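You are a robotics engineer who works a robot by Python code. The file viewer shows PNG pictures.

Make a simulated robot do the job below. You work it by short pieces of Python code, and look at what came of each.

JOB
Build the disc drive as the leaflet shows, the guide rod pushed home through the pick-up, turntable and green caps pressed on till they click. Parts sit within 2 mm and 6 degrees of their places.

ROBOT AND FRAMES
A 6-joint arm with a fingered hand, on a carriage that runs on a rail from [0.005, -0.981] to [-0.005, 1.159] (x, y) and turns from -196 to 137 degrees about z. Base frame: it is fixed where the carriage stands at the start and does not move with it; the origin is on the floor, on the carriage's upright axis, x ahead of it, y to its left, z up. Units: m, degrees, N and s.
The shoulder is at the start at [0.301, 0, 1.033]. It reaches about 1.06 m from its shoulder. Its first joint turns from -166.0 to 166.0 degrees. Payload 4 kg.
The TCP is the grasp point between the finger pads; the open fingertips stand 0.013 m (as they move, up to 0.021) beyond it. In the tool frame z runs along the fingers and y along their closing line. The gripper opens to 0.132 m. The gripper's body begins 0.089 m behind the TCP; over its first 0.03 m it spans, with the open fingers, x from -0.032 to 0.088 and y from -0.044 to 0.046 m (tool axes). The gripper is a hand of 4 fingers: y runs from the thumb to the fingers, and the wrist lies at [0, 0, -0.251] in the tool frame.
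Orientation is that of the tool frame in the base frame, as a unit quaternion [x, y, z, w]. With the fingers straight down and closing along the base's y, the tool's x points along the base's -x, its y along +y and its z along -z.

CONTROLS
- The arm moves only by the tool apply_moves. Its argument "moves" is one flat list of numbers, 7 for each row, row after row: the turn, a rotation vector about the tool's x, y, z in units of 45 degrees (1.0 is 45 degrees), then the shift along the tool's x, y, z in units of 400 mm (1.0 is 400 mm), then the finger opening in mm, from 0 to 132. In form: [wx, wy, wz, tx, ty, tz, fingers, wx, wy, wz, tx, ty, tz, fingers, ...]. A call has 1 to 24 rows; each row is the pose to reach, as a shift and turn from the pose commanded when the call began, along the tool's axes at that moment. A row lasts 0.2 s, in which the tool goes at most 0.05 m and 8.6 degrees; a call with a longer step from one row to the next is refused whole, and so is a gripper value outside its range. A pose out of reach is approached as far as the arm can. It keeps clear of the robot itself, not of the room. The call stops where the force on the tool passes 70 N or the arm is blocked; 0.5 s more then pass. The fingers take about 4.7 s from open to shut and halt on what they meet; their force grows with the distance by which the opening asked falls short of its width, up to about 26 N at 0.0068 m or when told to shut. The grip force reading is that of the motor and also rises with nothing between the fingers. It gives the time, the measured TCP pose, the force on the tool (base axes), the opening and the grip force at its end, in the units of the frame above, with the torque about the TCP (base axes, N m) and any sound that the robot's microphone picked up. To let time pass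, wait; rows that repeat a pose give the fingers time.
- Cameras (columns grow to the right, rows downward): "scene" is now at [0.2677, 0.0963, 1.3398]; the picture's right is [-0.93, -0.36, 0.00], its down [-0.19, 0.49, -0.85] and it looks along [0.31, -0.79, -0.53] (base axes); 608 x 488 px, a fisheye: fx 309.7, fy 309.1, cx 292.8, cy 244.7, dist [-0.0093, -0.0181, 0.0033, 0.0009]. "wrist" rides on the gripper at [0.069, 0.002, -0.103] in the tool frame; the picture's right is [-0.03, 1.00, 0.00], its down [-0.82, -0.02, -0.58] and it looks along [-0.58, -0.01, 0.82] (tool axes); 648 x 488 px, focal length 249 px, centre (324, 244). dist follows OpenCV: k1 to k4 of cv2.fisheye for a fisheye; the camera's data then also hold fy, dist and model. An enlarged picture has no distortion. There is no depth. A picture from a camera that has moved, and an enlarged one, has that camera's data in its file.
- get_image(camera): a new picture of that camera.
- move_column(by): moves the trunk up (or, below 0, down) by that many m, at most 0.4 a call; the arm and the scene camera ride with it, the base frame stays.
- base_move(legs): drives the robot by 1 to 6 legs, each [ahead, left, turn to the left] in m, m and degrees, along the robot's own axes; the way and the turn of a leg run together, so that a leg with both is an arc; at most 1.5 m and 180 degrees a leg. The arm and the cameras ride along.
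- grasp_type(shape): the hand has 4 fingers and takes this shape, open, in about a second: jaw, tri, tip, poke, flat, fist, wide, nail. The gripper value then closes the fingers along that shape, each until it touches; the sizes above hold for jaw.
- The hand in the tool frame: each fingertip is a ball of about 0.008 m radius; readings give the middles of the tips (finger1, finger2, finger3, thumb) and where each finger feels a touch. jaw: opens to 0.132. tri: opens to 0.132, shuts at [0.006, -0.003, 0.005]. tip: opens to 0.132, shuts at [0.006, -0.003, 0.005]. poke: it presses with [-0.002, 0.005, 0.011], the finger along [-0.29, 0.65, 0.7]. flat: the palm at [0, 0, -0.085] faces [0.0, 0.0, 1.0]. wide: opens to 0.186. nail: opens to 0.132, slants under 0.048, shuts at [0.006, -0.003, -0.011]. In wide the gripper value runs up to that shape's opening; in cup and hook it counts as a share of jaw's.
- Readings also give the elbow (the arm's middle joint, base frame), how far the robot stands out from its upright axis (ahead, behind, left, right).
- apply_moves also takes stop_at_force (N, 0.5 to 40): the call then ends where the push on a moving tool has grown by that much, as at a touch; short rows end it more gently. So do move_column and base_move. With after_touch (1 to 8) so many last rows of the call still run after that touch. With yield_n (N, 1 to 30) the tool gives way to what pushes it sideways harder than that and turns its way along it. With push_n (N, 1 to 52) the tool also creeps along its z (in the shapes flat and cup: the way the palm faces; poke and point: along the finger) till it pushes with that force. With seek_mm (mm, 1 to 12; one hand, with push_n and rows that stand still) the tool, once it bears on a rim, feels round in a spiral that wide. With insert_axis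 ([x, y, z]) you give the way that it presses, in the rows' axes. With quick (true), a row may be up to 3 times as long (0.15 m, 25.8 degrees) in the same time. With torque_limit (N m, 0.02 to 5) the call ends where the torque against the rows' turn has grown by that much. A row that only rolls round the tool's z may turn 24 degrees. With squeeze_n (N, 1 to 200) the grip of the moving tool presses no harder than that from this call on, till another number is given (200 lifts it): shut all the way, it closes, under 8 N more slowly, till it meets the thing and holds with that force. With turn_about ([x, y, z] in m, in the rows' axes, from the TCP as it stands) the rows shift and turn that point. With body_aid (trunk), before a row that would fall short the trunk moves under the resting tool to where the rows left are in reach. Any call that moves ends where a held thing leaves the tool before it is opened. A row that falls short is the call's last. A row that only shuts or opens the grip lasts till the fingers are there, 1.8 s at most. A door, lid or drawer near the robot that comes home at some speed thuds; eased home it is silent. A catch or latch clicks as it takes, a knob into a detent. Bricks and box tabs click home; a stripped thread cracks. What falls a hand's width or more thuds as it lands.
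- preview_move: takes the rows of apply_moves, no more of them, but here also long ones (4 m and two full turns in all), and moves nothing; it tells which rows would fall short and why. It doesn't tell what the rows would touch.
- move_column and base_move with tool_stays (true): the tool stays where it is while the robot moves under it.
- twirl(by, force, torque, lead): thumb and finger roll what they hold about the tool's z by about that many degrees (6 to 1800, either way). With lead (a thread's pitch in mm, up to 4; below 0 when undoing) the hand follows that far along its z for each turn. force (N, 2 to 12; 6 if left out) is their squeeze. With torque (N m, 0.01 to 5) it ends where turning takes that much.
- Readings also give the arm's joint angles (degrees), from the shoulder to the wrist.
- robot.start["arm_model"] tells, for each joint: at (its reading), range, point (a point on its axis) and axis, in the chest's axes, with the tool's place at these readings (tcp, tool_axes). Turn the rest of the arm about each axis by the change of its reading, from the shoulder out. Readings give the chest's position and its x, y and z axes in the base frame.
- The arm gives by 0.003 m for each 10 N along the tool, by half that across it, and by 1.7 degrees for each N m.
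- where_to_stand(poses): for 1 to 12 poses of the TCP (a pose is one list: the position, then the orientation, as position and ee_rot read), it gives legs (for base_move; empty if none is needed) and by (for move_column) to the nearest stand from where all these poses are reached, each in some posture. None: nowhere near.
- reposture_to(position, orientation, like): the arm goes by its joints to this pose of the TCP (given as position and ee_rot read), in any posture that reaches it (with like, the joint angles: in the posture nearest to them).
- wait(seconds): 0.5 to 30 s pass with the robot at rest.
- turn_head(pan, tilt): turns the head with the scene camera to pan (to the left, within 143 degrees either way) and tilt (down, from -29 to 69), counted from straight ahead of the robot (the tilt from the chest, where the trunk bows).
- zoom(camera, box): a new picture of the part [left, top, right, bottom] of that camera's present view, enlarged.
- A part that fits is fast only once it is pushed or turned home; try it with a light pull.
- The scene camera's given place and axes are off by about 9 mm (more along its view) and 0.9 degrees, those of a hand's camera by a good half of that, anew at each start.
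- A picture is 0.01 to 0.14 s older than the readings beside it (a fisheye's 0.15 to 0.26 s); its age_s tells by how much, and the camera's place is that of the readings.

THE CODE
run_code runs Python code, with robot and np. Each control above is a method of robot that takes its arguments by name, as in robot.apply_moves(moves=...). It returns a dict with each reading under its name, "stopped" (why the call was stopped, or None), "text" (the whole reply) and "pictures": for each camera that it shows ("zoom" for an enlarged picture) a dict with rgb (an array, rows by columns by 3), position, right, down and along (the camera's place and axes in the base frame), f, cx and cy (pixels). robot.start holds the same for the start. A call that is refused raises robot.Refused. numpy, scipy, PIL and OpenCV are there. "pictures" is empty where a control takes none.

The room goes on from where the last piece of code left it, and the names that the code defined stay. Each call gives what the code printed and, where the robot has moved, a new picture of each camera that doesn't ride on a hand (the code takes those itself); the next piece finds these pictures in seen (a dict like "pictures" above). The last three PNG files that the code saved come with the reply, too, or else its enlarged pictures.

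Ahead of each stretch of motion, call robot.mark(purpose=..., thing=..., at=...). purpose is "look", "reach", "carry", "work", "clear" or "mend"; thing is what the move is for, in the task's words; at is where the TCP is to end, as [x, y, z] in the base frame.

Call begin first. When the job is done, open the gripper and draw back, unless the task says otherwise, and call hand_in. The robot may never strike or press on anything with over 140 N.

Request:
begin()

```text
The code runs in /workdir/runs/start0.
time_s: 0.0
position: [0.3752, -0.4274, 1.1544]
ee_rot: [0.001, 1.0, 0.0, 0.001]
force: [0.2, 0.5, 0.2]
wrist_torque: [-0.01, 0.01, 0.01]
opening: 0.1321
gripper_force: 0.1
shape: jaw
fingertips: [[0.0183, 0.0736, 0.0051], [-0.0173, 0.0734, 0.0049], [-0.0184, -0.0739, 0.0053], [0.018, -0.0743, 0.0049]]
joint angles: [80.1, 2.5, 0.0, 101.2, 0.0, 76.3, -170.1]
elbow: [0.3108, -0.0596, 1.4548]
trunk travel left (down, up): [-0.348, 0.28]
robot x, y, heading: [0.0023, -0.0004, -0.1]
stands out: [0.422, 0.3, 1.39, 1.211]
chest position: [0.3011, 0.0007, 1.0334]
chest axes: [[1.0, 0.0, 0.0], [0.0, 1.0, 0.0], [0.0, 0.0, 1.0]]
head pan, tilt: [-68.8, 31.8]
at 0 s; pictures: scene
```

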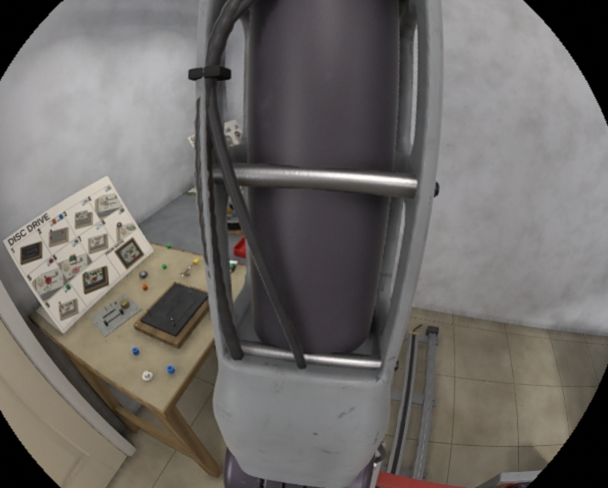

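```python
print(robot.start.keys())
print(robot.start['arm_model'])
print(robot.start['text'])
from PIL import Image
def save(p,name):
    Image.fromarray(p['rgb'] if isinstance(p,dict) else p).save(name)
r=robot.zoom(camera='scene',box=[0,170,160,340]); print(r['text']); save(r['pictures']['zoom'],'a.png')
r=robot.zoom(camera='scene',box=[80,230,260,410]); save(r['pictures']['zoom'],'b.png')
r=robot.get_image(camera='wrist'); save(r['pictures']['wrist'],'c.png'); print({k:v for k,v in r['pictures']['wrist'].items() if k!='rgb'})
```

```text
dict_keys(['stopped', 'text', 'time_s', 'position', 'ee_rot', 'force', 'wrist_torque', 'opening', 'gripper_force', 'shape', 'fingertips', 'joint angles', 'elbow', 'trunk travel left (down, up)', 'robot x, y, heading', 'stands out', 'chest position', 'chest axes', 'head pan, tilt', 'pictures', 'arm_model'])
{'at': [80.08, 2.52, 0.0, 101.18, 0.0, 76.31, -170.08], 'range': [[-164.0, 164.0], [-84.0, 118.0], [0.0, 0.0], [2.0, 147.0], [-164.0, 164.0], [-115.0, 115.0], [-172.0, 172.0]], 'point': [[0.0, 0.0, -0.1625], [0.0, 0.0, 0.0], [0.001, -0.0055, 0.1271], [0.0101, -0.0578, 0.4218], [0.0319, -0.1822, 0.4323], [0.0747, -0.4269, 0.3717], [0.0747, -0.4269, 0.3017]], 'axis': [[0.0, 0.0, -1.0], [0.985, 0.1723, 0.0], [0.0, 0.0, 0.0], [0.985, 0.1723, 0.0], [0.1674, -0.957, -0.2367], [0.985, 0.1723, 0.0], [0.0, 0.0, -1.0]], 'slides': [False, False, False, False, False, False, False], 'tcp': [0.0747, -0.4269, 0.1204], 'tool_axes': [[-1.0, -0.0001, 0.0], [-0.0001, 1.0, 0.0], [0.0, 0.0, -1.0]]}
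time_s: 0.0
position: [0.3752, -0.4274, 1.1544]
ee_rot: [0.001, 1.0, 0.0, 0.001]
force: [0.2, 0.5, 0.2]
wrist_torque: [-0.01, 0.01, 0.01]
opening: 0.1321
gripper_force: 0.1
shape: jaw
fingertips: [[0.0183, 0.0736, 0.0051], [-0.0173, 0.0734, 0.0049], [-0.0184, -0.0739, 0.0053], [0.018, -0.0743, 0.0049]]
joint angles: [80.1, 2.5, 0.0, 101.2, 0.0, 76.3, -170.1]
elbow: [0.3108, -0.0596, 1.4548]
trunk travel left (down, up): [-0.348, 0.28]
robot x, y, heading: [0.0023, -0.0004, -0.1]
stands out: [0.422, 0.3, 1.39, 1.211]
chest position: [0.3011, 0.0007, 1.0334]
chest axes: [[1.0, 0.0, 0.0], [0.0, 1.0, 0.0], [0.0, 0.0, 1.0]]
head pan, tilt: [-68.8, 31.8]
1.81 times; it has an f, cx and cy of its own
{'position': array([ 0.3062, -0.4254,  1.2578]), 'right': array([2.560e-02, 9.997e-01, 7.000e-04]), 'down': array([ 0.8162, -0.0213,  0.5774]), 'along': array([ 0.5772, -0.0142, -0.8165]), 'f': 249.0, 'cx': 324.0, 'cy': 244.0, 'age_s': 0.048}
at 0 s; pictures: a.png, b.png, c.png
```

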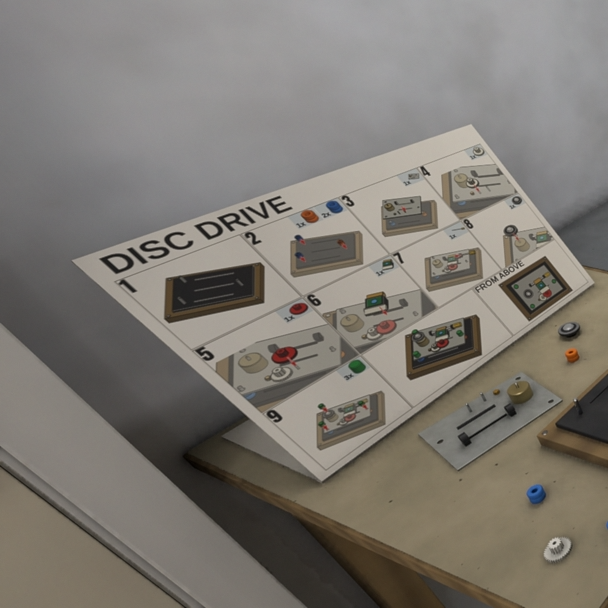

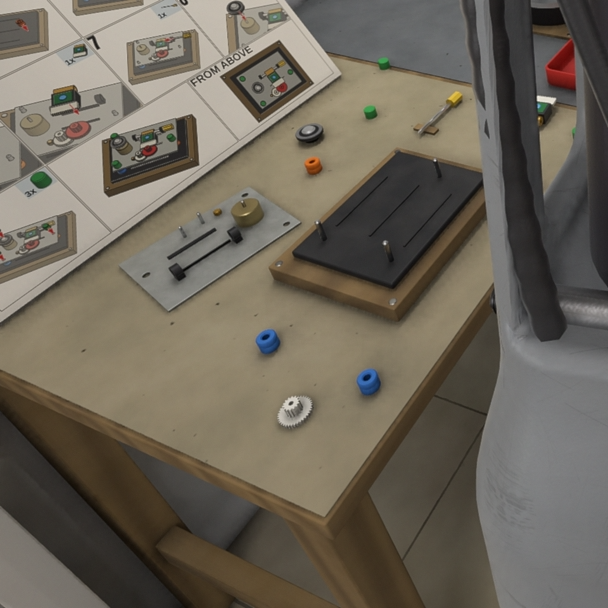

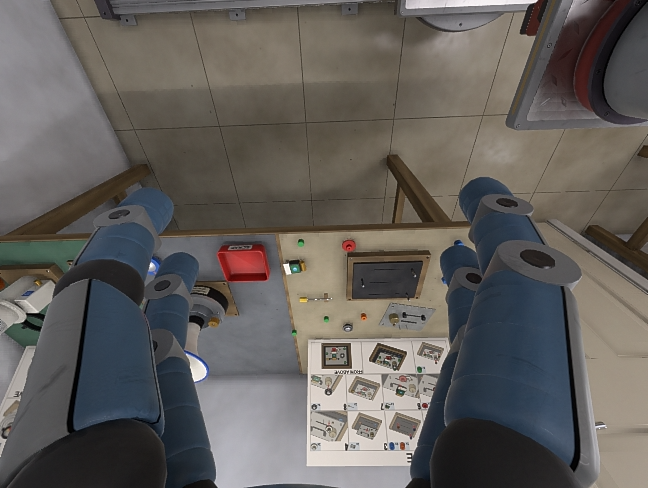

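```python
def z(cam,box,name=None,flip=False):
    r=robot.zoom(camera=cam,box=box); p=r['pictures']['zoom']
    if name: save(p['rgb'][::-1,::-1].copy() if flip else p['rgb'],name)
    return p
p=z('wrist',[300,330,450,470],'a.png',True)
print(p['rgb'].shape,{k:v for k,v in p.items() if k!='rgb'})
p=z('wrist',[275,225,385,340],'b.png',True)
p=z('wrist',[340,225,470,340],'c.png',True)
```

```text
(488, 648, 3) {'position': array([ 0.3062, -0.4254,  1.2578]), 'right': array([2.560e-02, 9.997e-01, 7.000e-04]), 'down': array([ 0.8162, -0.0213,  0.5774]), 'along': array([ 0.5772, -0.0142, -0.8165]), 'f': 868.0, 'cx': 146.2, 'cy': -299.8, 'age_s': 0.048}
at 0 s; pictures: a.png, b.png, c.png
```

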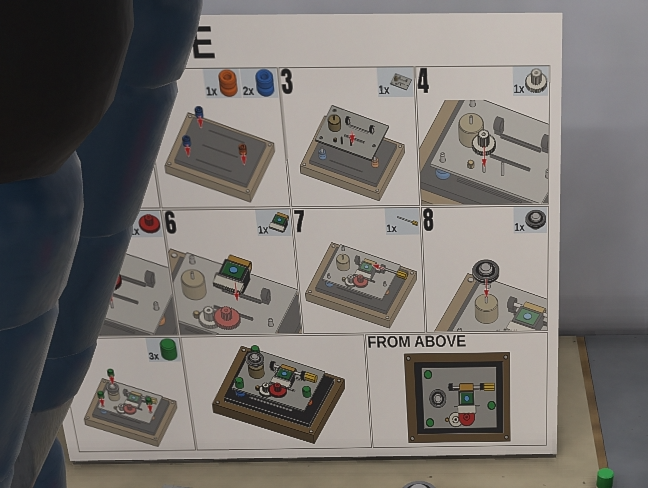

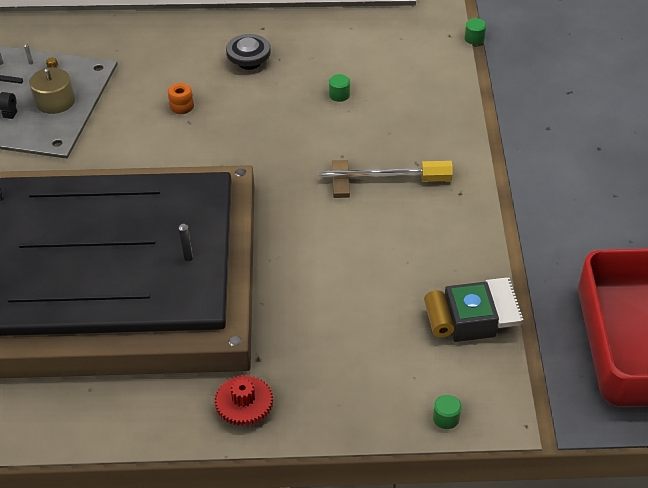

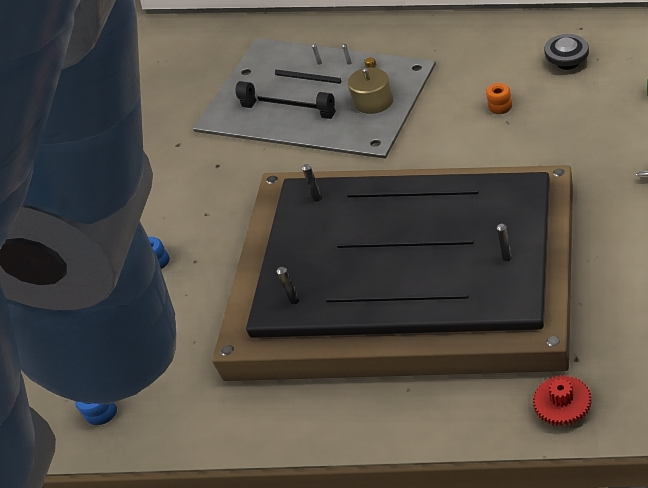

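```python
p=z('wrist',[305,385,413,466],'a.png',True)
p=z('wrist',[305,335,413,416],'b.png',True)
p=z('wrist',[350,335,458,416],'c.png',True); print(p['f'])
```

```text
1494.1
at 0 s; pictures: a.png, b.png, c.png
```

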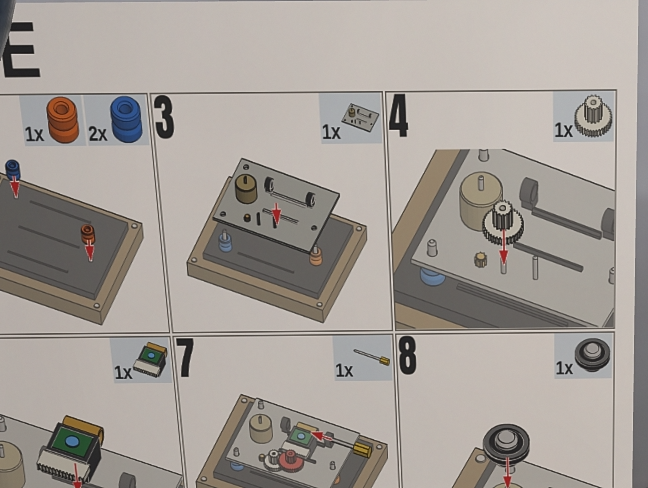

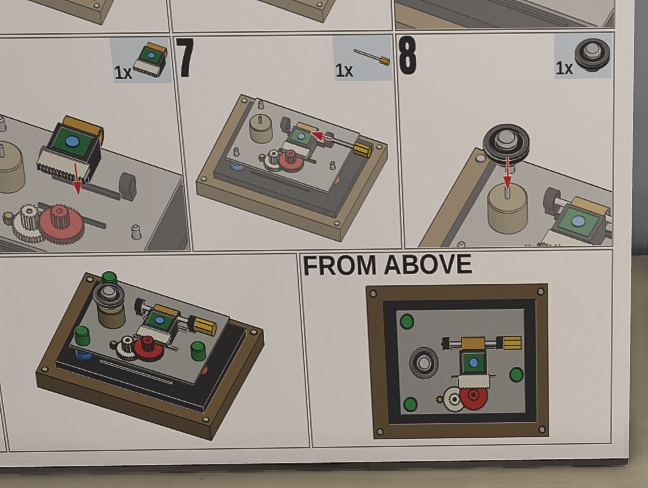

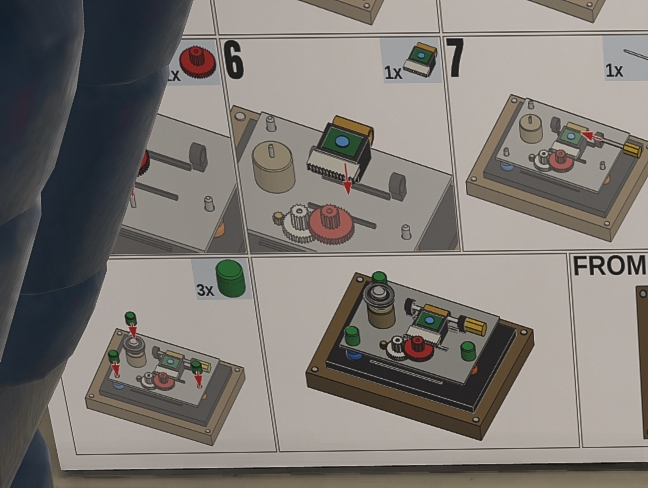

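```python
p=z('scene',[10,200,95,275],'a.png'); print(p['f'],p['rgb'].shape)
p=z('scene',[25,250,100,325],'b.png')
p=z('scene',[75,225,155,305],'c.png')
print({k:v for k,v in robot.start['pictures']['scene'].items() if k!='rgb'})
print({k:v for k,v in p.items() if k!='rgb'})
```

```text
994.1 (608, 608, 3)
{'position': array([0.2677, 0.0963, 1.3398]), 'right': array([-0.9326, -0.361 ,  0.    ]), 'down': array([-0.1903,  0.4915, -0.8498]), 'along': array([ 0.3068, -0.7925, -0.5271]), 'f': 309.7, 'cx': 292.8, 'cy': 244.7, 'fy': 309.1, 'dist': array([-0.0093, -0.0181,  0.0033,  0.0009]), 'model': 'fisheye', 'age_s': 0.243}
{'position': array([0.2677, 0.0963, 1.3398]), 'right': array([-0.9326, -0.361 ,  0.    ]), 'down': array([-0.1903,  0.4915, -0.8498]), 'along': array([ 0.3068, -0.7925, -0.5271]), 'f': 1537.7, 'cx': 1344.3, 'cy': 177.1, 'age_s': 0.243}
at 0 s; pictures: a.png, b.png, c.png
```

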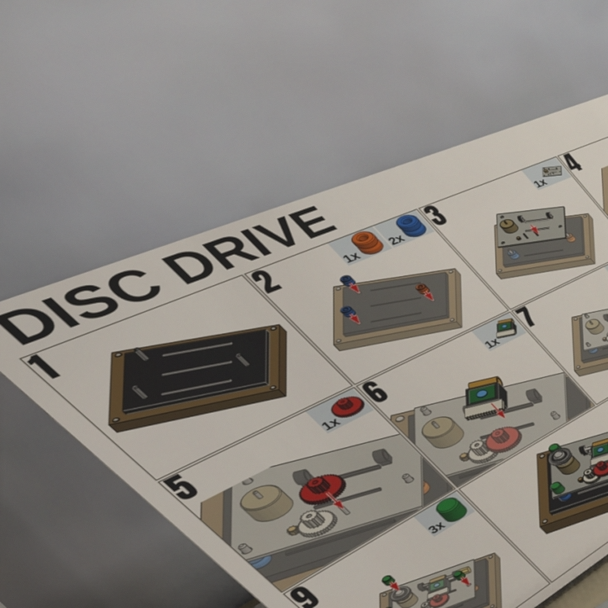

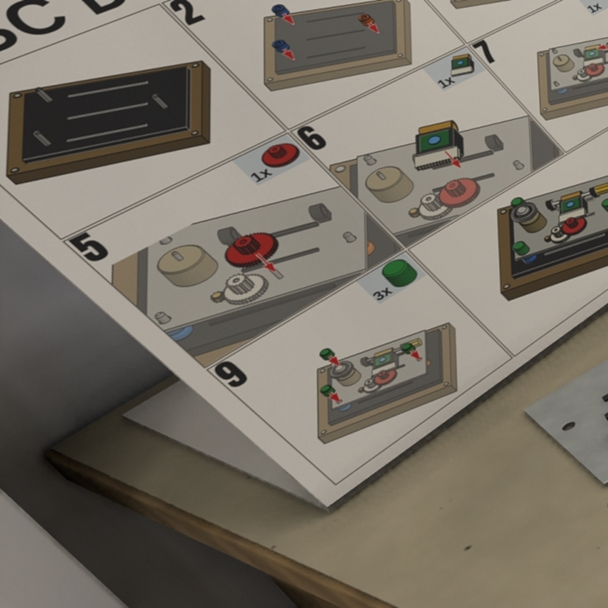

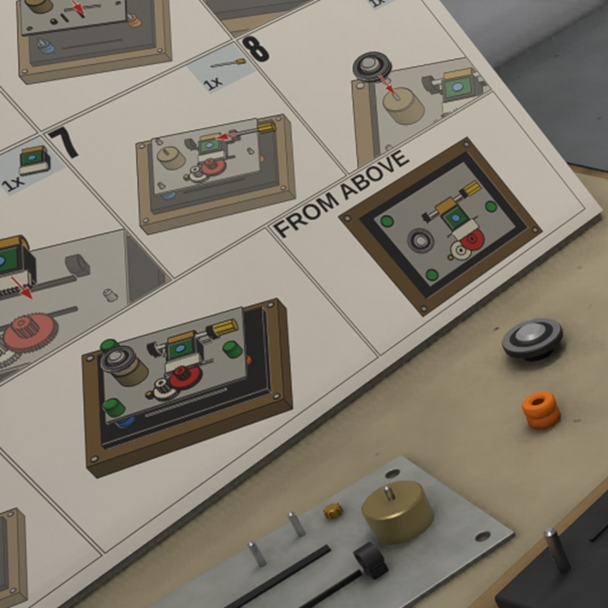

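```python
import time, cv2, pickle
from scipy.spatial.transform import Rotation as Ro
np.set_printoptions(precision=4,suppress=True,linewidth=150)
def camR(p): return np.array([p['right'],p['down'],p['along']]).T
def ray(p,u,v):
    d=camR(p)@np.array([(u-p['cx'])/p['f'],(v-p['cy'])/p['f'],1.0]); return np.array(p['position']),d/np.linalg.norm(d)
def proj(p,X):
    c=(np.asarray(X)-p['position'])@camR(p); return np.stack([c[...,0]/c[...,2]*p['f']+p['cx'],c[...,1]/c[...,2]*p['f']+p['cy']],-1)
def onz(p,u,v,zz):
    o,d=ray(p,u,v); return o+d*(zz-o[2])/d[2]
def tri(obs):
    A=np.zeros((3,3));b=np.zeros(3)
    for p,u,v in obs:
        o,d=ray(p,u,v); M=np.eye(3)-np.outer(d,d); A+=M;b+=M@o
    X=np.linalg.solve(A,b)
    return X,[np.linalg.norm(np.cross(X-ray(p,u,v)[0],ray(p,u,v)[1])) for p,u,v in obs]
t=time.time()
W1=z('wrist',[335,235,443,316],'a.png'); S1=z('scene',[130,275,210,355],'b.png'); S2=z('scene',[88,285,148,345],'c.png')
print(time.time()-t)
for p in (W1,S1,S2): print({k:v for k,v in p.items() if k!='rgb'})
```

```text
1.712181806564331
{'position': array([ 0.3062, -0.4254,  1.2578]), 'right': array([0.0256, 0.9997, 0.0007]), 'down': array([ 0.8162, -0.0213,  0.5774]), 'along': array([ 0.5772, -0.0142, -0.8165]), 'f': 1494.1, 'cx': -66.0, 'cy': 55.0, 'age_s': 0.048}
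{'position': array([0.2677, 0.0963, 1.3398]), 'right': array([-0.9326, -0.361 ,  0.    ]), 'down': array([-0.1903,  0.4915, -0.8498]), 'along': array([ 0.3068, -0.7925, -0.5271]), 'f': 1788.3, 'cx': 1100.0, 'cy': -160.0, 'age_s': 0.243}
{'position': array([0.2677, 0.0963, 1.3398]), 'right': array([-0.9326, -0.361 ,  0.    ]), 'down': array([-0.1903,  0.4915, -0.8498]), 'along': array([ 0.3068, -0.7925, -0.5271]), 'f': 1919.4, 'cx': 1586.3, 'cy': -221.8, 'age_s': 0.243}
at 0 s; pictures: a.png, b.png, c.png
```

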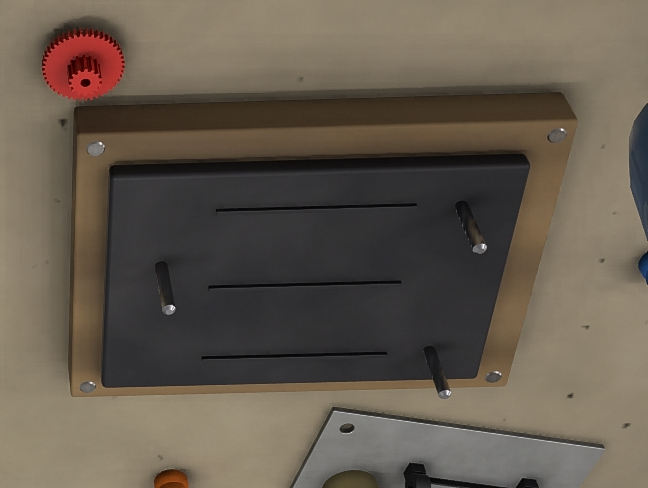

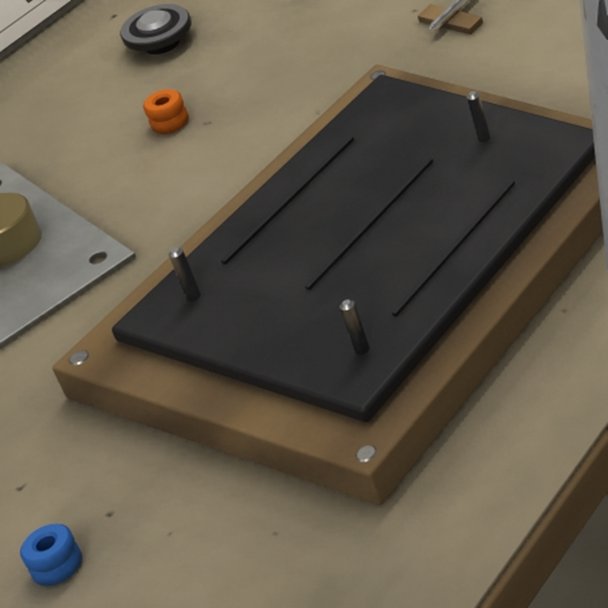

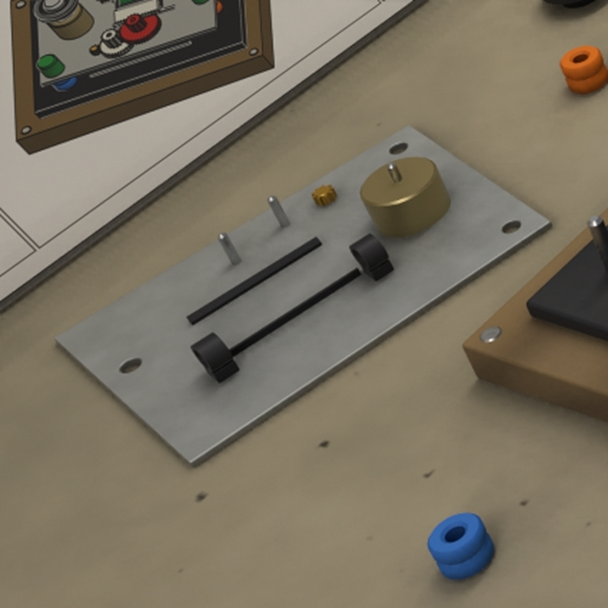

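```python
pts={'postR_top':((168.5,309),(473,96)),'postNL_top':((480,247),(347,305)),'postFL_top':((444,393),(177,253)),
'postR_bot':((161,266),(483,138)),'postNL_bot':((462,206),(361,349)),'postFL_bot':((430,350),(192,296)),
'scrNL':((557,135),(365.5,453)),'scrFL':((493,376),(79,358)),'scrFR':((87.5,386),(378,75))}
for k,(a,b) in pts.items():
    X,e=tri([(W1,*a),(S1,*b)]); print(k,X,np.round(e,4))
W2=z('wrist',[275,230,383,311],'a.png',0); W3=z('wrist',[280,280,388,361],'b.png'); W4=z('wrist',[350,270,458,351],'c.png')
```

```text
postR_top [ 0.7164 -0.3469  0.8541] [0.0039 0.0039]
postNL_top [ 0.686  -0.2351  0.8542] [0.0027 0.0027]
postFL_top [ 0.7655 -0.2342  0.8525] [0.0025 0.0025]
postR_bot [ 0.7162 -0.3468  0.8311] [0.0041 0.0041]
postNL_bot [ 0.6859 -0.2352  0.8315] [0.0027 0.0027]
postFL_bot [ 0.7651 -0.2338  0.8302] [0.0028 0.0028]
scrNL [ 0.6585 -0.2028  0.8237] [0.0025 0.0025]
scrFL [ 0.7905 -0.2005  0.821 ] [0.0023 0.0023]
scrFR [ 0.7946 -0.3722  0.8221] [0.0047 0.0047]
at 0 s; pictures: a.png, b.png, c.png
```

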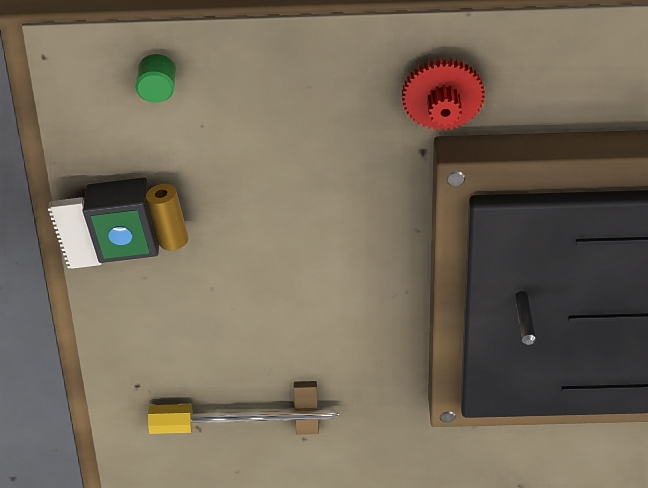

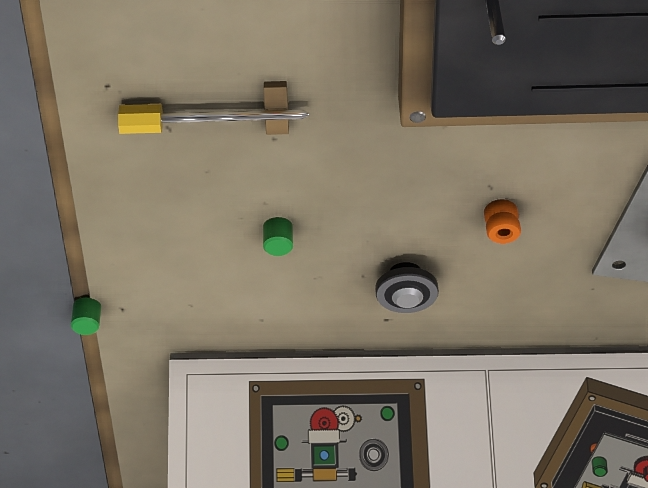

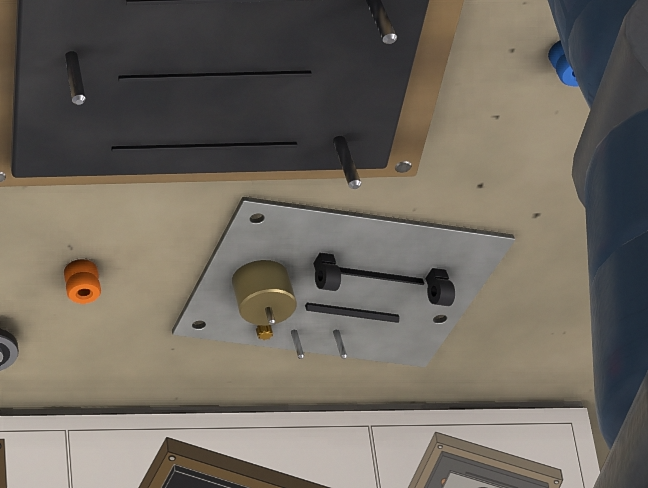

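```python
print(robot.start['position'],robot.start['ee_rot'],repr(W1['position'].tolist()),W1['right'].tolist())
def mosaic(box,scale=6):
    # sharp wrist picture of a box, stitched from enlargements
    w=648/scale;h=488/scale
    nx=int(np.ceil((box[2]-box[0])/w-1e-6));ny=int(np.ceil((box[3]-box[1])/h-1e-6))
    x0=min(box[0],648-nx*w);y0=min(box[1],488-ny*h)
    out=np.zeros((488*ny,648*nx,3),np.uint8);P=None;dev=[]
    for j in range(ny):
        for i in range(nx):
            p=robot.zoom(camera='wrist',box=[x0+i*w,y0+j*h,x0+(i+1)*w,y0+(j+1)*h])['pictures']['zoom']
            if P is None: P=dict(p)
            dev.append((p['cx']+648*i-P['cx'],p['cy']+488*j-P['cy'],p['f']-P['f']))
            out[488*j:488*(j+1),648*i:648*(i+1)]=p['rgb']
    P['rgb']=out;P['dev']=np.abs(dev).max(0)
    return P
M0=mosaic([265,225,481,469]);print(M0['dev'],M0['rgb'].shape,M0['f'],M0['cx'],M0['cy']);save(M0,'a.png')
S3=z('scene',[120,330,185,395],'b.png')
ZT=0.805
for n,p,u,v,h in [('cap1',W2,155,86,.012),('red',W2,445,112,.012),('pick',W2,120,236,.016),('rodh',W2,170,420,.008),('cap2',W3,278,243,.012),('cap3',W3,86,323,.012),('turn',W3,407,296,.014),('orange',W3,504,232,.012),('motor',W4,269,306,.016)]:
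    print(n,onz(p,u,v,ZT+h))
print('blue1',onz(S1,46,544,ZT+.012))
```

```text
[0.3752, -0.4274, 1.1544] [0.001, 1.0, 0.0, 0.001] [0.3062, -0.4254, 1.2578] [0.0256, 0.9997, 0.0007]
[0.5 0.4 1.2] (1464, 1296, 3) 1494.1 354.0 114.1
cap1 [ 0.6169 -0.4833  0.817 ]
red [ 0.6314 -0.3781  0.817 ]
pick [ 0.6845 -0.5019  0.821 ]
rodh [ 0.797  -0.4914  0.813 ]
cap2 [ 0.8767 -0.4332  0.817 ]
cap3 [ 0.9348 -0.5275  0.817 ]
turn [ 0.915  -0.3728  0.819 ]
orange [ 0.8715 -0.3295  0.817 ]
motor [ 0.8786 -0.245   0.821 ]
blue1 [ 0.7419 -0.1381  0.817 ]
at 0 s; pictures: a.png, b.png
```

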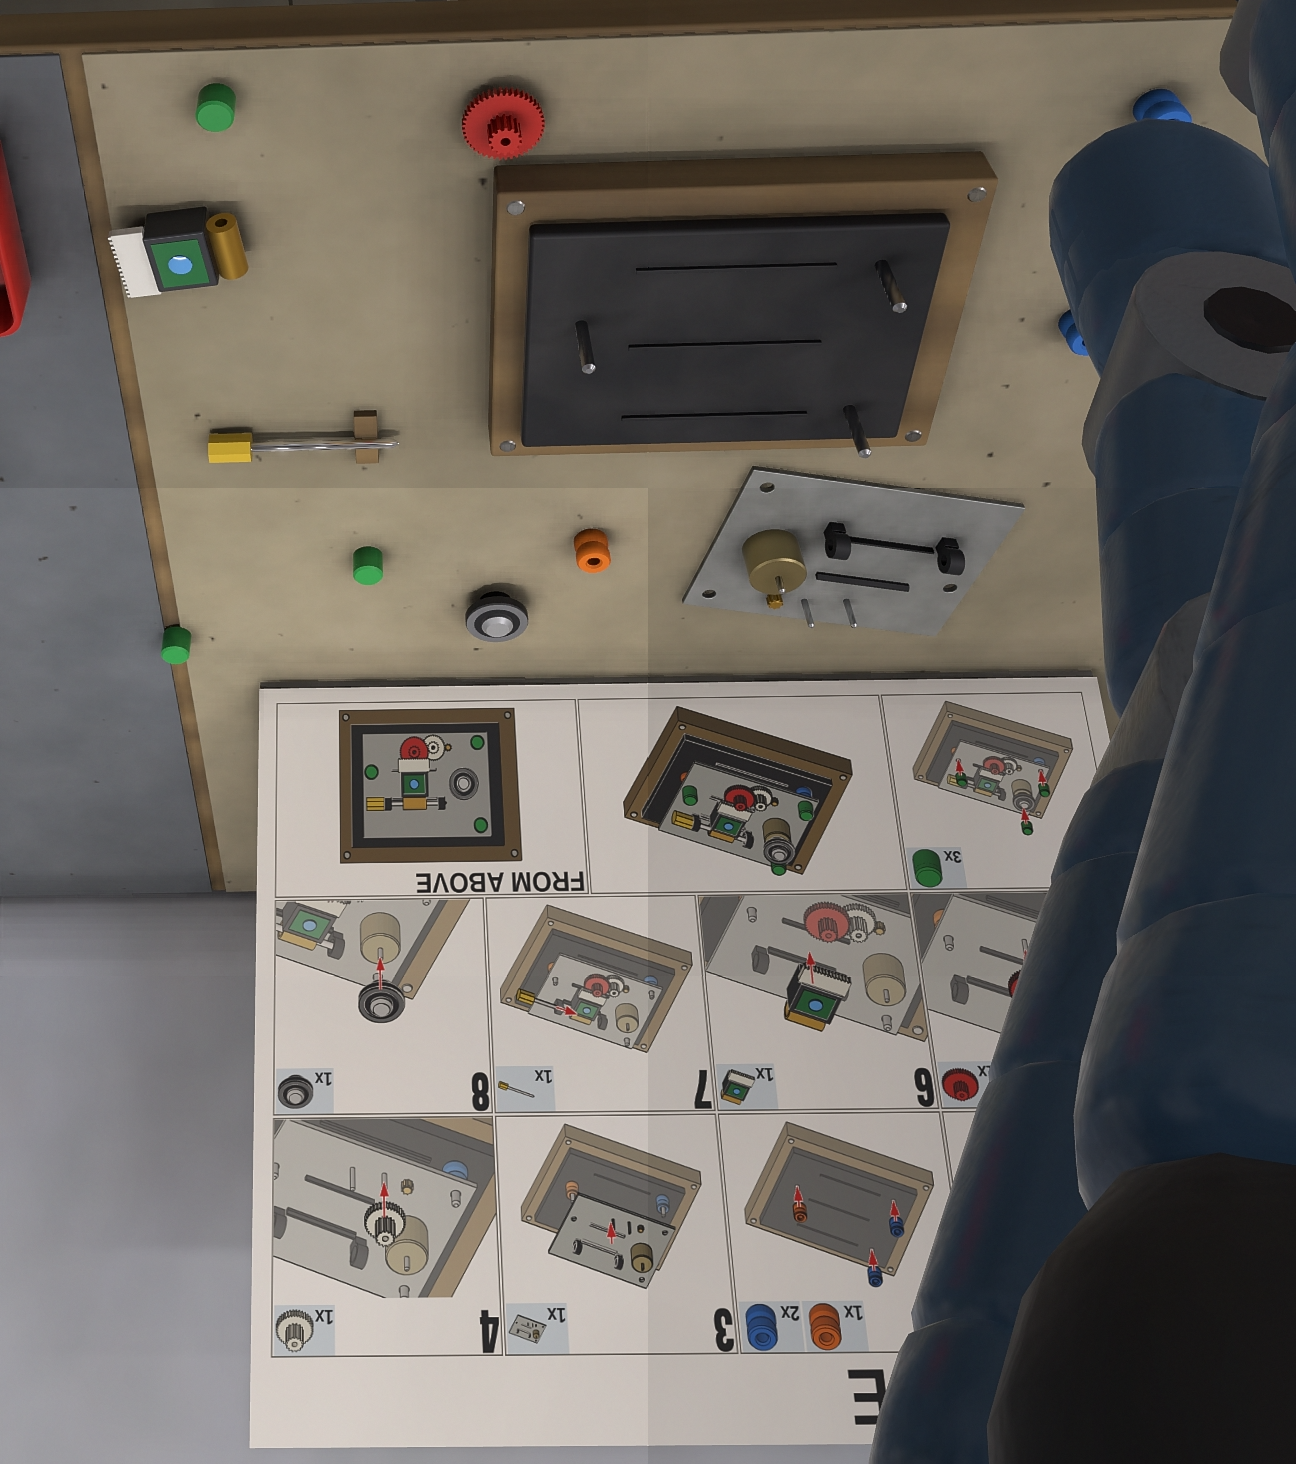

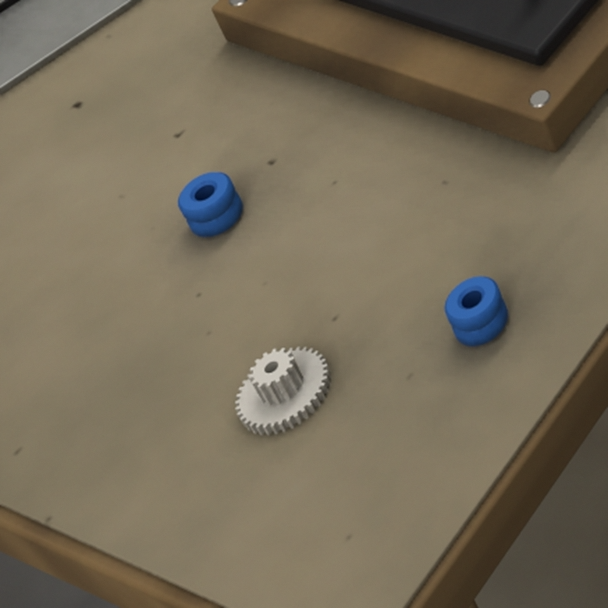

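```python
def mosaic(box,scale=6):
    w=648/scale;h=488/scale
    ov=2
    nx=max(1,int(np.ceil((box[2]-box[0]-ov)/(w-ov)-1e-6)));ny=max(1,int(np.ceil((box[3]-box[1]-ov)/(h-ov)-1e-6)))
    W=nx*(w-ov)+ov;H=ny*(h-ov)+ov
    x0=max(0,min((box[0]+box[2]-W)/2,648-W));y0=max(0,min((box[1]+box[3]-H)/2,488-H))
    out=np.zeros((int(min(H,488)*scale)-2,int(min(W,648)*scale)-2,3),np.uint8);P=None
    for j in range(ny):
        for i in range(nx):
            l=min(x0+i*(w-ov),648-w);t=min(y0+j*(h-ov),488-h)
            p=robot.zoom(camera='wrist',box=[l,t,l+w,t+h])['pictures']['zoom']
            if P is None: P=dict(p)
            s=P['f']/p['f'];A=np.array([[s,0,P['cx']-s*p['cx']],[0,s,P['cy']-s*p['cy']]])
            im=cv2.warpAffine(p['rgb'],A,(out.shape[1],out.shape[0]),flags=cv2.INTER_CUBIC,borderMode=cv2.BORDER_REPLICATE)
            m=cv2.warpAffine(np.ones(p['rgb'].shape[:2],np.uint8),A,(out.shape[1],out.shape[0]),flags=cv2.INTER_NEAREST)>0
            out[m]=im[m]
    P['rgb']=out
    return P
VIEWS={}
F0=mosaic([0,0,648,488],3); F0['st']={k:v for k,v in robot.start.items() if k not in('pictures',)}; VIEWS['start3']=F0
M0=mosaic([270,225,480,465]); M0['st']=F0['st']; VIEWS['start']=M0
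robot.mark(purpose='reach',thing='orange damper',at=[0.889,-0.33,0.819])
r=robot.turn_head(pan=-38,tilt=40); print(r['text'])
r=robot.grasp_type(shape='tip'); print(r['text']); ST=r
save(robot.get_image(camera='wrist')['pictures']['wrist'],'a.png')
```

```text
time_s: 1.4
position: [0.3752, -0.4274, 1.1544]
ee_rot: [0.001, 1.0, 0.0, 0.001]
force: [-0.9, 0.0, 0.4]
wrist_torque: [0.01, -0.01, 0.01]
opening: 0.1321
gripper_force: 0.0
shape: jaw
fingertips: [[0.0183, 0.0736, 0.0051], [-0.0173, 0.0734, 0.0049], [-0.0184, -0.0739, 0.0053], [0.018, -0.0743, 0.0049]]
joint angles: [80.1, 2.5, 0.0, 101.2, 0.0, 76.3, -170.1]
elbow: [0.3108, -0.0596, 1.4548]
trunk travel left (down, up): [-0.348, 0.28]
robot x, y, heading: [0.0023, -0.0004, -0.1]
stands out: [0.422, 0.3, 1.39, 1.211]
chest position: [0.3011, 0.0007, 1.0334]
chest axes: [[1.0, 0.0, 0.0], [0.0, 1.0, 0.0], [0.0, 0.0, 1.0]]
head pan, tilt: [-38.0, 40.0]
time_s: 2.3
position: [0.3752, -0.4274, 1.1544]
ee_rot: [0.001, 1.0, 0.0, 0.001]
force: [0.2, 0.1, -0.3]
wrist_torque: [0.03, -0.01, 0.01]
opening: 0.1321
gripper_force: 0.1
shape: tip
fingertips: [[0.0183, 0.0736, 0.0051], [-0.0173, 0.0734, 0.0049], [-0.0184, -0.0739, 0.0053], [0.018, -0.0743, 0.0049]]
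joint angles: [80.1, 2.5, 0.0, 101.2, 0.0, 76.3, -170.1]
elbow: [0.3108, -0.0596, 1.4548]
trunk travel left (down, up): [-0.348, 0.28]
robot x, y, heading: [0.0023, -0.0004, -0.1]
stands out: [0.422, 0.3, 1.39, 1.211]
chest position: [0.3011, 0.0007, 1.0334]
chest axes: [[1.0, 0.0, 0.0], [0.0, 1.0, 0.0], [0.0, 0.0, 1.0]]
head pan, tilt: [-38.0, 40.0]
at 2 s; pictures: scene, a.png
```

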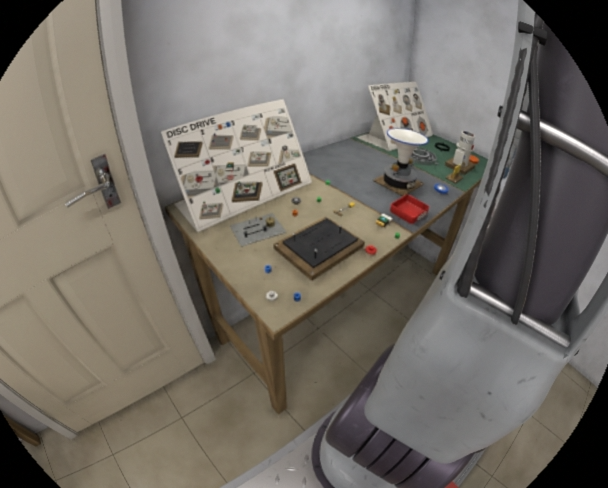

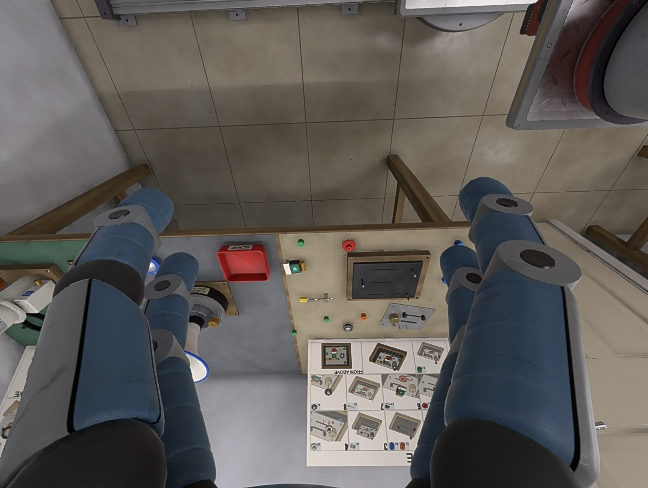

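```python
from scipy.spatial.transform import Slerp
from scipy.interpolate import CubicSpline
R0=np.diag([-1.,1,-1])
def Rz(a): return Ro.from_euler('z',a,degrees=True).as_matrix()
def RY(yaw): return Rz(yaw)@R0
CMD={'p':np.array([0.3755,-0.4270,1.1541]),'R':R0.copy(),'f':132.0}
LOG=[]
def brief(r):
    Rm=Ro.from_quat(r['ee_rot']).as_matrix()
    print('t',r['time_s'],'pos',r['position'],'err(mm)',np.round((np.array(r['position'])-CMD['p'])*1e3,1),'rot err',np.round(Ro.from_matrix(Rm@CMD['R'].T).as_rotvec(degrees=True),2),'F',r['force'],'T',r['wrist_torque'],'open',r['opening'],'gf',r['gripper_force'],'stopped',r['stopped'])
    skip=('time_s','position','ee_rot','force','wrist_torque','opening','gripper_force','shape','elbow','trunk travel','robot x','stands out','chest','head pan')
    for l in r['text'].split('\n'):
        if not any(l.startswith(s+':') or (l.startswith(s) and s in('trunk travel','robot x','chest','head pan')) for s in skip): print('   ',l)
def torows(poses):
    rows=[]
    for p,R,f in poses:
        w=Ro.from_matrix(CMD['R'].T@R).as_rotvec(degrees=True)/45; t=CMD['R'].T@(np.array(p)-CMD['p'])/0.4
        rows+= [*map(float,w),*map(float,t),float(f)]
    return rows
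def run(poses,quiet=False,**kw):
    global ST
    r=robot.apply_moves(moves=torows(poses),**kw); ST=r
    CMD['f']=poses[-1][2]
    if r['stopped'] or any(k in kw for k in('push_n','yield_n')):
        CMD['p']=np.array(r['position']); CMD['R']=poses[-1][1].copy(); CMD['unsure']=True
    else:
        CMD['p']=np.array(poses[-1][0],float); CMD['R']=poses[-1][1].copy()
    LOG.append((dict(CMD),{k:v for k,v in r.items() if k!='pictures'}))
    if not quiet: brief(r)
    return r
def plan(wps,R=None,f=None,step=0.035,astep=7.0,nmin=2,rad=0.04,fwin=(0,1),rwin=(0,1)):
    # rounded polyline from the commanded pose, eased in time
    P=[CMD['p']]+[np.array(w,float) for w in wps]
    pts=[P[0]]
    for i in range(1,len(P)-1):
        a,b,c=P[i-1],P[i],P[i+1];la=np.linalg.norm(b-a);lc=np.linalg.norm(c-b)
        ra=min(rad,la*(0.5 if i>1 else 0.6));rc=min(rad,lc*(0.5 if i<len(P)-2 else 0.6))
        A=b+(a-b)/la*ra;C=b+(c-b)/lc*rc
        for t in np.linspace(0,1,15): pts.append((1-t)**2*A+2*t*(1-t)*b+t*t*C)
    pts.append(P[-1]);pts=np.array(pts)
    s=np.r_[0,np.cumsum(np.linalg.norm(np.diff(pts,axis=0),axis=1)+1e-9)];L=s[-1]
    R=CMD['R'] if R is None else R; f=CMD['f'] if f is None else f
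    rv=Ro.from_matrix(CMD['R'].T@R).as_rotvec(degrees=True);ang=np.linalg.norm(rv)
    n=int(max(nmin,np.ceil(L*1.35/step),np.ceil(ang*1.35/astep/(rwin[1]-rwin[0]))))
    n=min(n,24)
    def ease(t,a=0.25):
        v=1/(1-a)
        return v*t*t/(2*a) if t<a else (1-v*(1-t)**2/(2*a) if t>1-a else v*(t-a/2))
    out=[]
    for k in range(1,n+1):
        u=ease(k/n);p=np.array([np.interp(u*L,s,pts[:,i]) for i in range(3)])
        ur=np.clip((u-rwin[0])/(rwin[1]-rwin[0]),0,1);uf=np.clip((k/n-fwin[0])/(fwin[1]-fwin[0]),0,1)
        out.append((p,CMD['R']@Ro.from_rotvec(rv*ur,degrees=True).as_matrix(),CMD['f']+(f-CMD['f'])*uf))
    return out
def snap(name,box=(0,0,648,488),scale=3,file=None):
    P=mosaic(list(box),scale);P['st']={k:v for k,v in ST.items() if k!='pictures'};P['cmd']=dict(CMD);VIEWS[name]=P
    if file: save(P,file)
    return P
SA=z('scene',[225,170,425,320]); SB=z('scene',[265,200,375,285]);
robot.mark(purpose='reach',thing='orange damper',at=[0.889,-0.33,0.819])
r=run(plan([[0.66,-0.36,0.99]],f=60))
P=snap('way1',file='a.png')
```

```text
t 5.3 pos [0.6603, -0.3604, 0.9894] err(mm) [ 0.3 -0.4 -0.6] rot err [ 0.   -0.11 -0.11] F [-0.2, -1.1, -0.6] T [-0.01, 0.02, 0.01] open 0.0533 gf 0.0 stopped None
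    fingertips: [[0.0187, 0.0309, 0.0041], [-0.0182, 0.0315, 0.0048], [-0.0177, -0.0311, 0.004], [0.0178, -0.035, 0.0038]]
    joint angles: [45.1, 19.1, 0.0, 105.4, 0.0, 55.5, -135.0]
    joints allow a turn about the tool's z of: [300.0, -30.0]
at 6 s; pictures: scene, a.png
```

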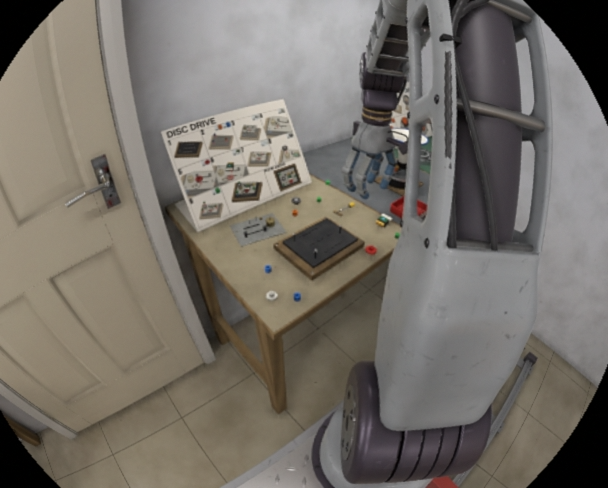

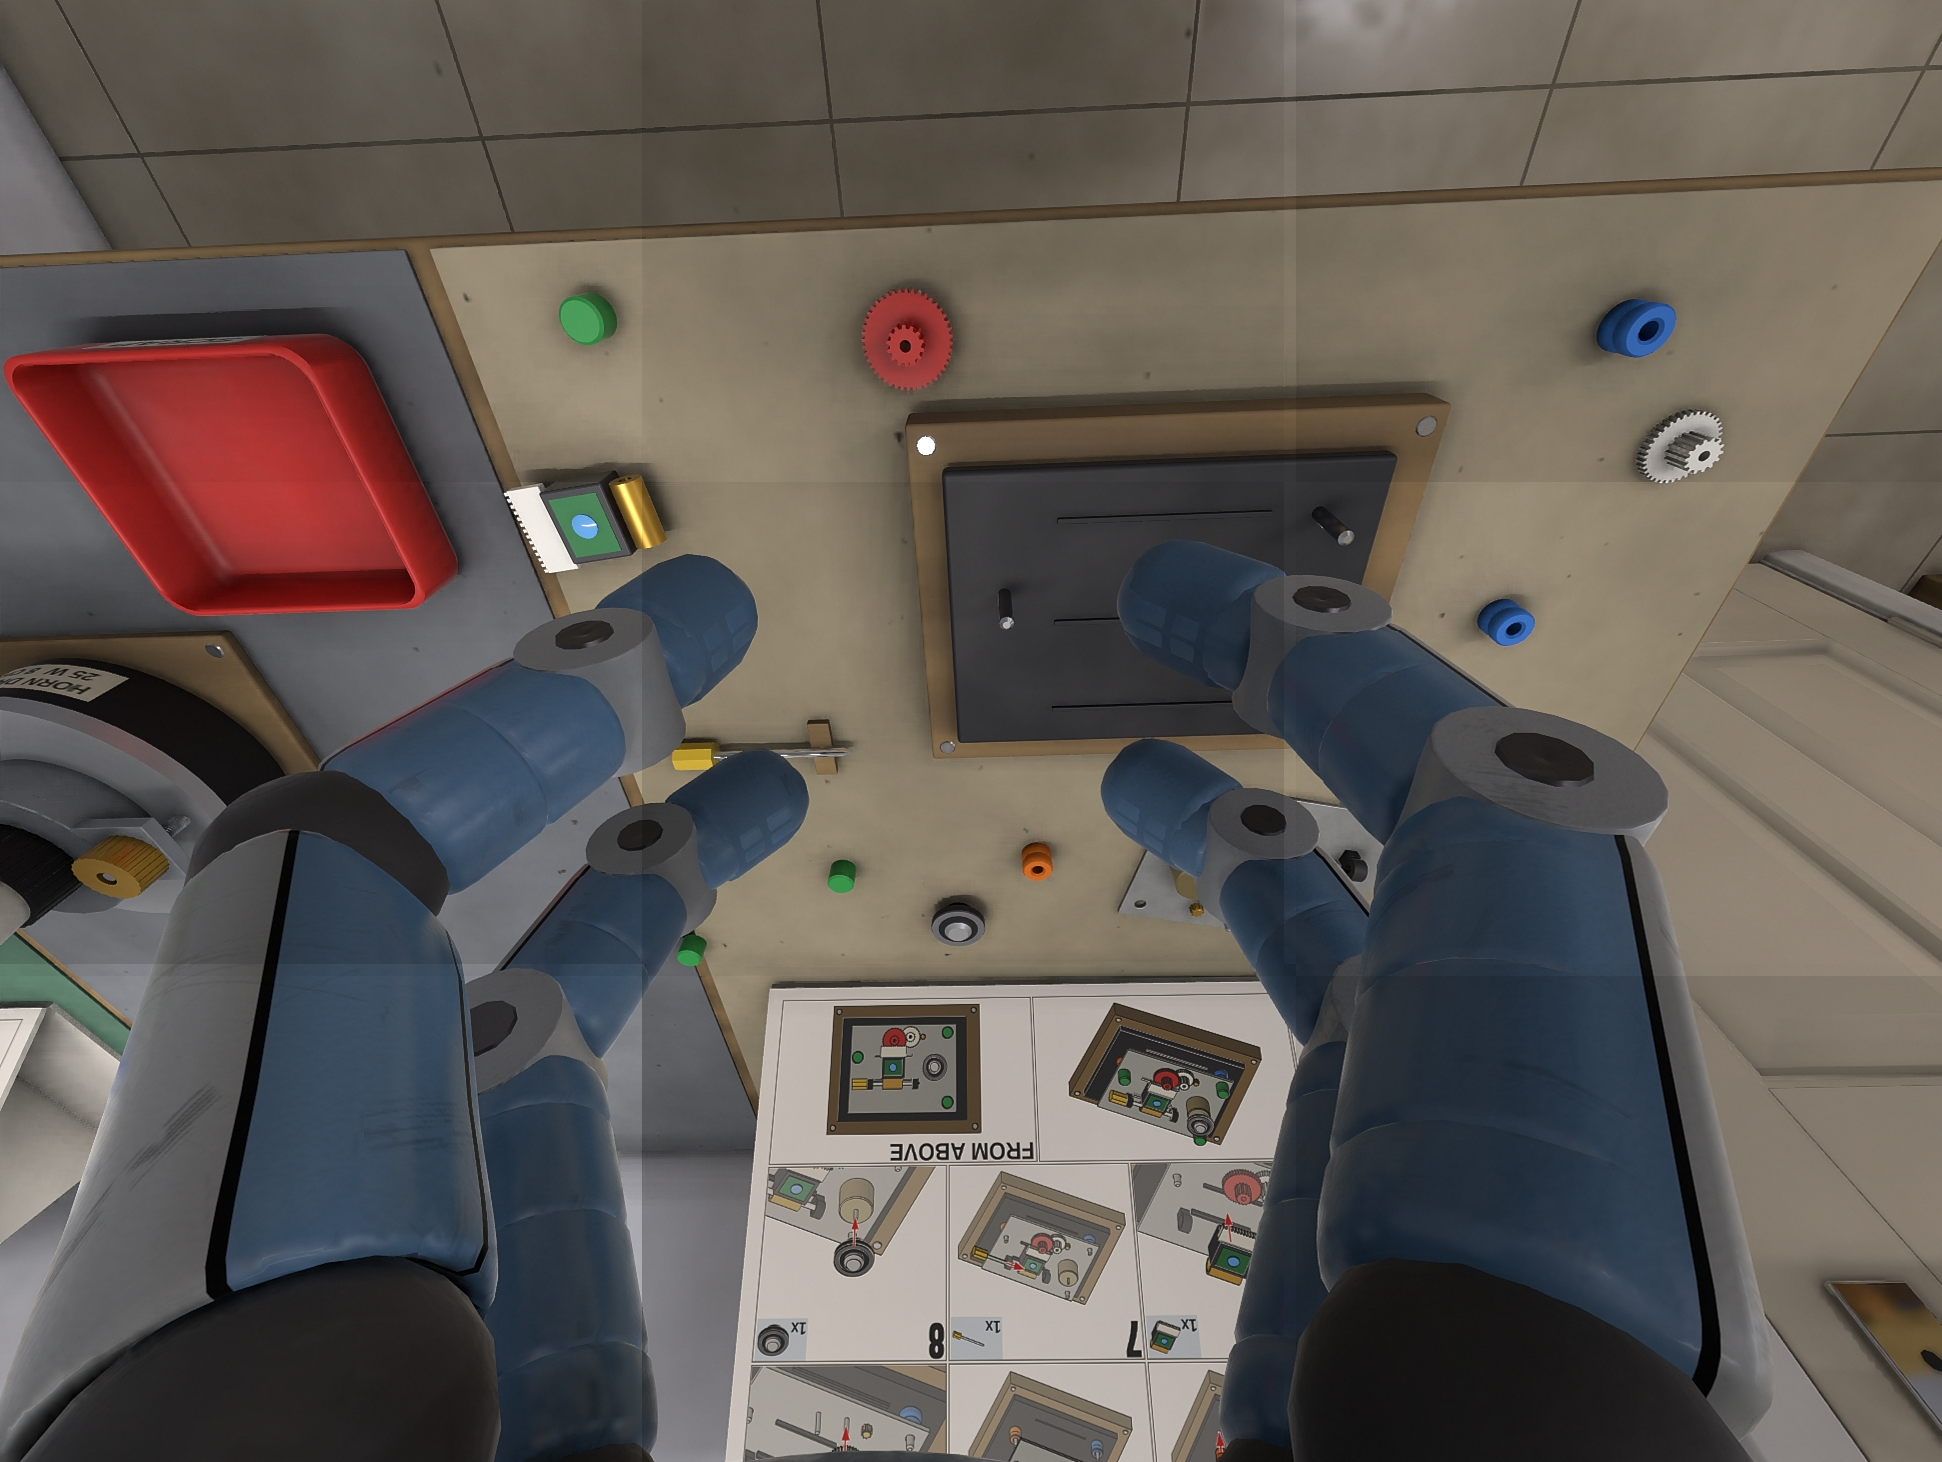

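```python
r=robot.get_image(camera='wrist'); print(r.keys(), r['text'])
P=snap('way1_6',box=(150,80,590,390),scale=6); print(P['rgb'].shape)
def crop(P,c,w,h=None,s=1):
    h=h or w
    A=np.array([[s,0,-s*(c[0]-w/2)],[0,s,-s*(c[1]-h/2)]],float)
    Q=dict(P);Q['rgb']=cv2.warpAffine(P['rgb'],A,(int(w*s),int(h*s)),flags=cv2.INTER_CUBIC)
    Q['f']=P['f']*s;Q['cx']=P['cx']*s+A[0,2];Q['cy']=P['cy']*s+A[1,2];return Q
save(P,'a.png')
p=z('scene',[320,100,420,210],'b.png')
print({k:v for k,v in P.items() if k not in('rgb','st','cmd')}, ST['ee_rot'])
```

```text
dict_keys(['stopped', 'text', 'taken', 'pictures']) taken
(1914, 3190, 3)
{'position': array([ 0.5909, -0.3589,  1.0932]), 'right': array([0.0258, 0.9997, 0.0003]), 'down': array([ 0.8166, -0.0211,  0.5769]), 'along': array([ 0.5767, -0.0147, -0.8168]), 'f': 1492.9, 'cx': 1319.2, 'cy': 1011.4, 'age_s': 0.032} [0.001, 1.0, 0.0, 0.001]
at 6 s; pictures: b.png
```

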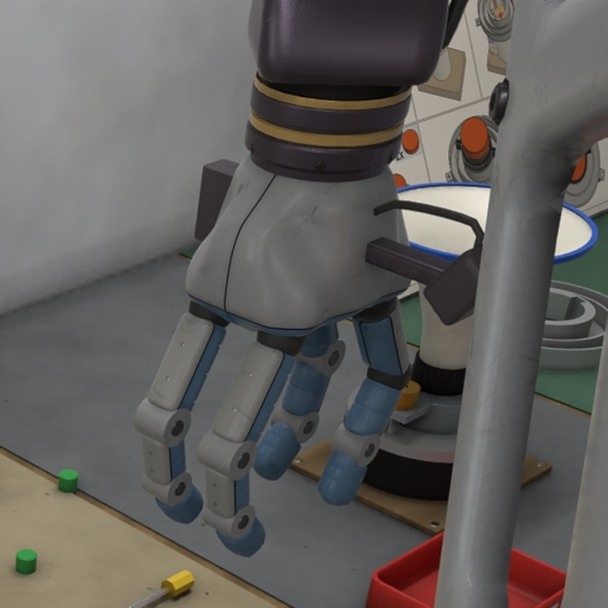

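```python
r=run(plan([[0.775,-0.345,0.925]],f=36))
P=snap('way2',file='a.png')
P=snap('way2_6',box=(60,0,620,400),scale=6)
print({k:v for k,v in P.items() if k not in('rgb','st','cmd')}, ST['ee_rot'])
```

```text
t 7.1 pos [0.7769, -0.3457, 0.9241] err(mm) [ 1.9 -0.7 -0.9] rot err [ 0.    0.   -0.11] F [-0.2, -0.1, 0.2] T [0.0, -0.01, -0.03] open 0.0348 gf 0.0 stopped None
    fingertips: [[0.0176, 0.0249, 0.005], [-0.0181, 0.0244, 0.0053], [-0.0183, -0.0245, 0.0048], [0.0179, -0.0263, 0.0053]]
    joint angles: [36.0, 32.7, 0.0, 94.1, -0.1, 53.3, -125.9]
    joints allow a turn about the tool's z of: [290.0, -40.0]
{'position': array([ 0.7056, -0.3451,  1.028 ]), 'right': array([0.0274, 0.9997, 0.0002]), 'down': array([ 0.8169, -0.0226,  0.5762]), 'along': array([ 0.576 , -0.0157, -0.8173]), 'f': 1494.1, 'cx': 1884.0, 'cy': 1464.0, 'age_s': 0.025} [0.001, 1.0, 0.0, 0.0]
at 7 s; pictures: scene, a.png
```

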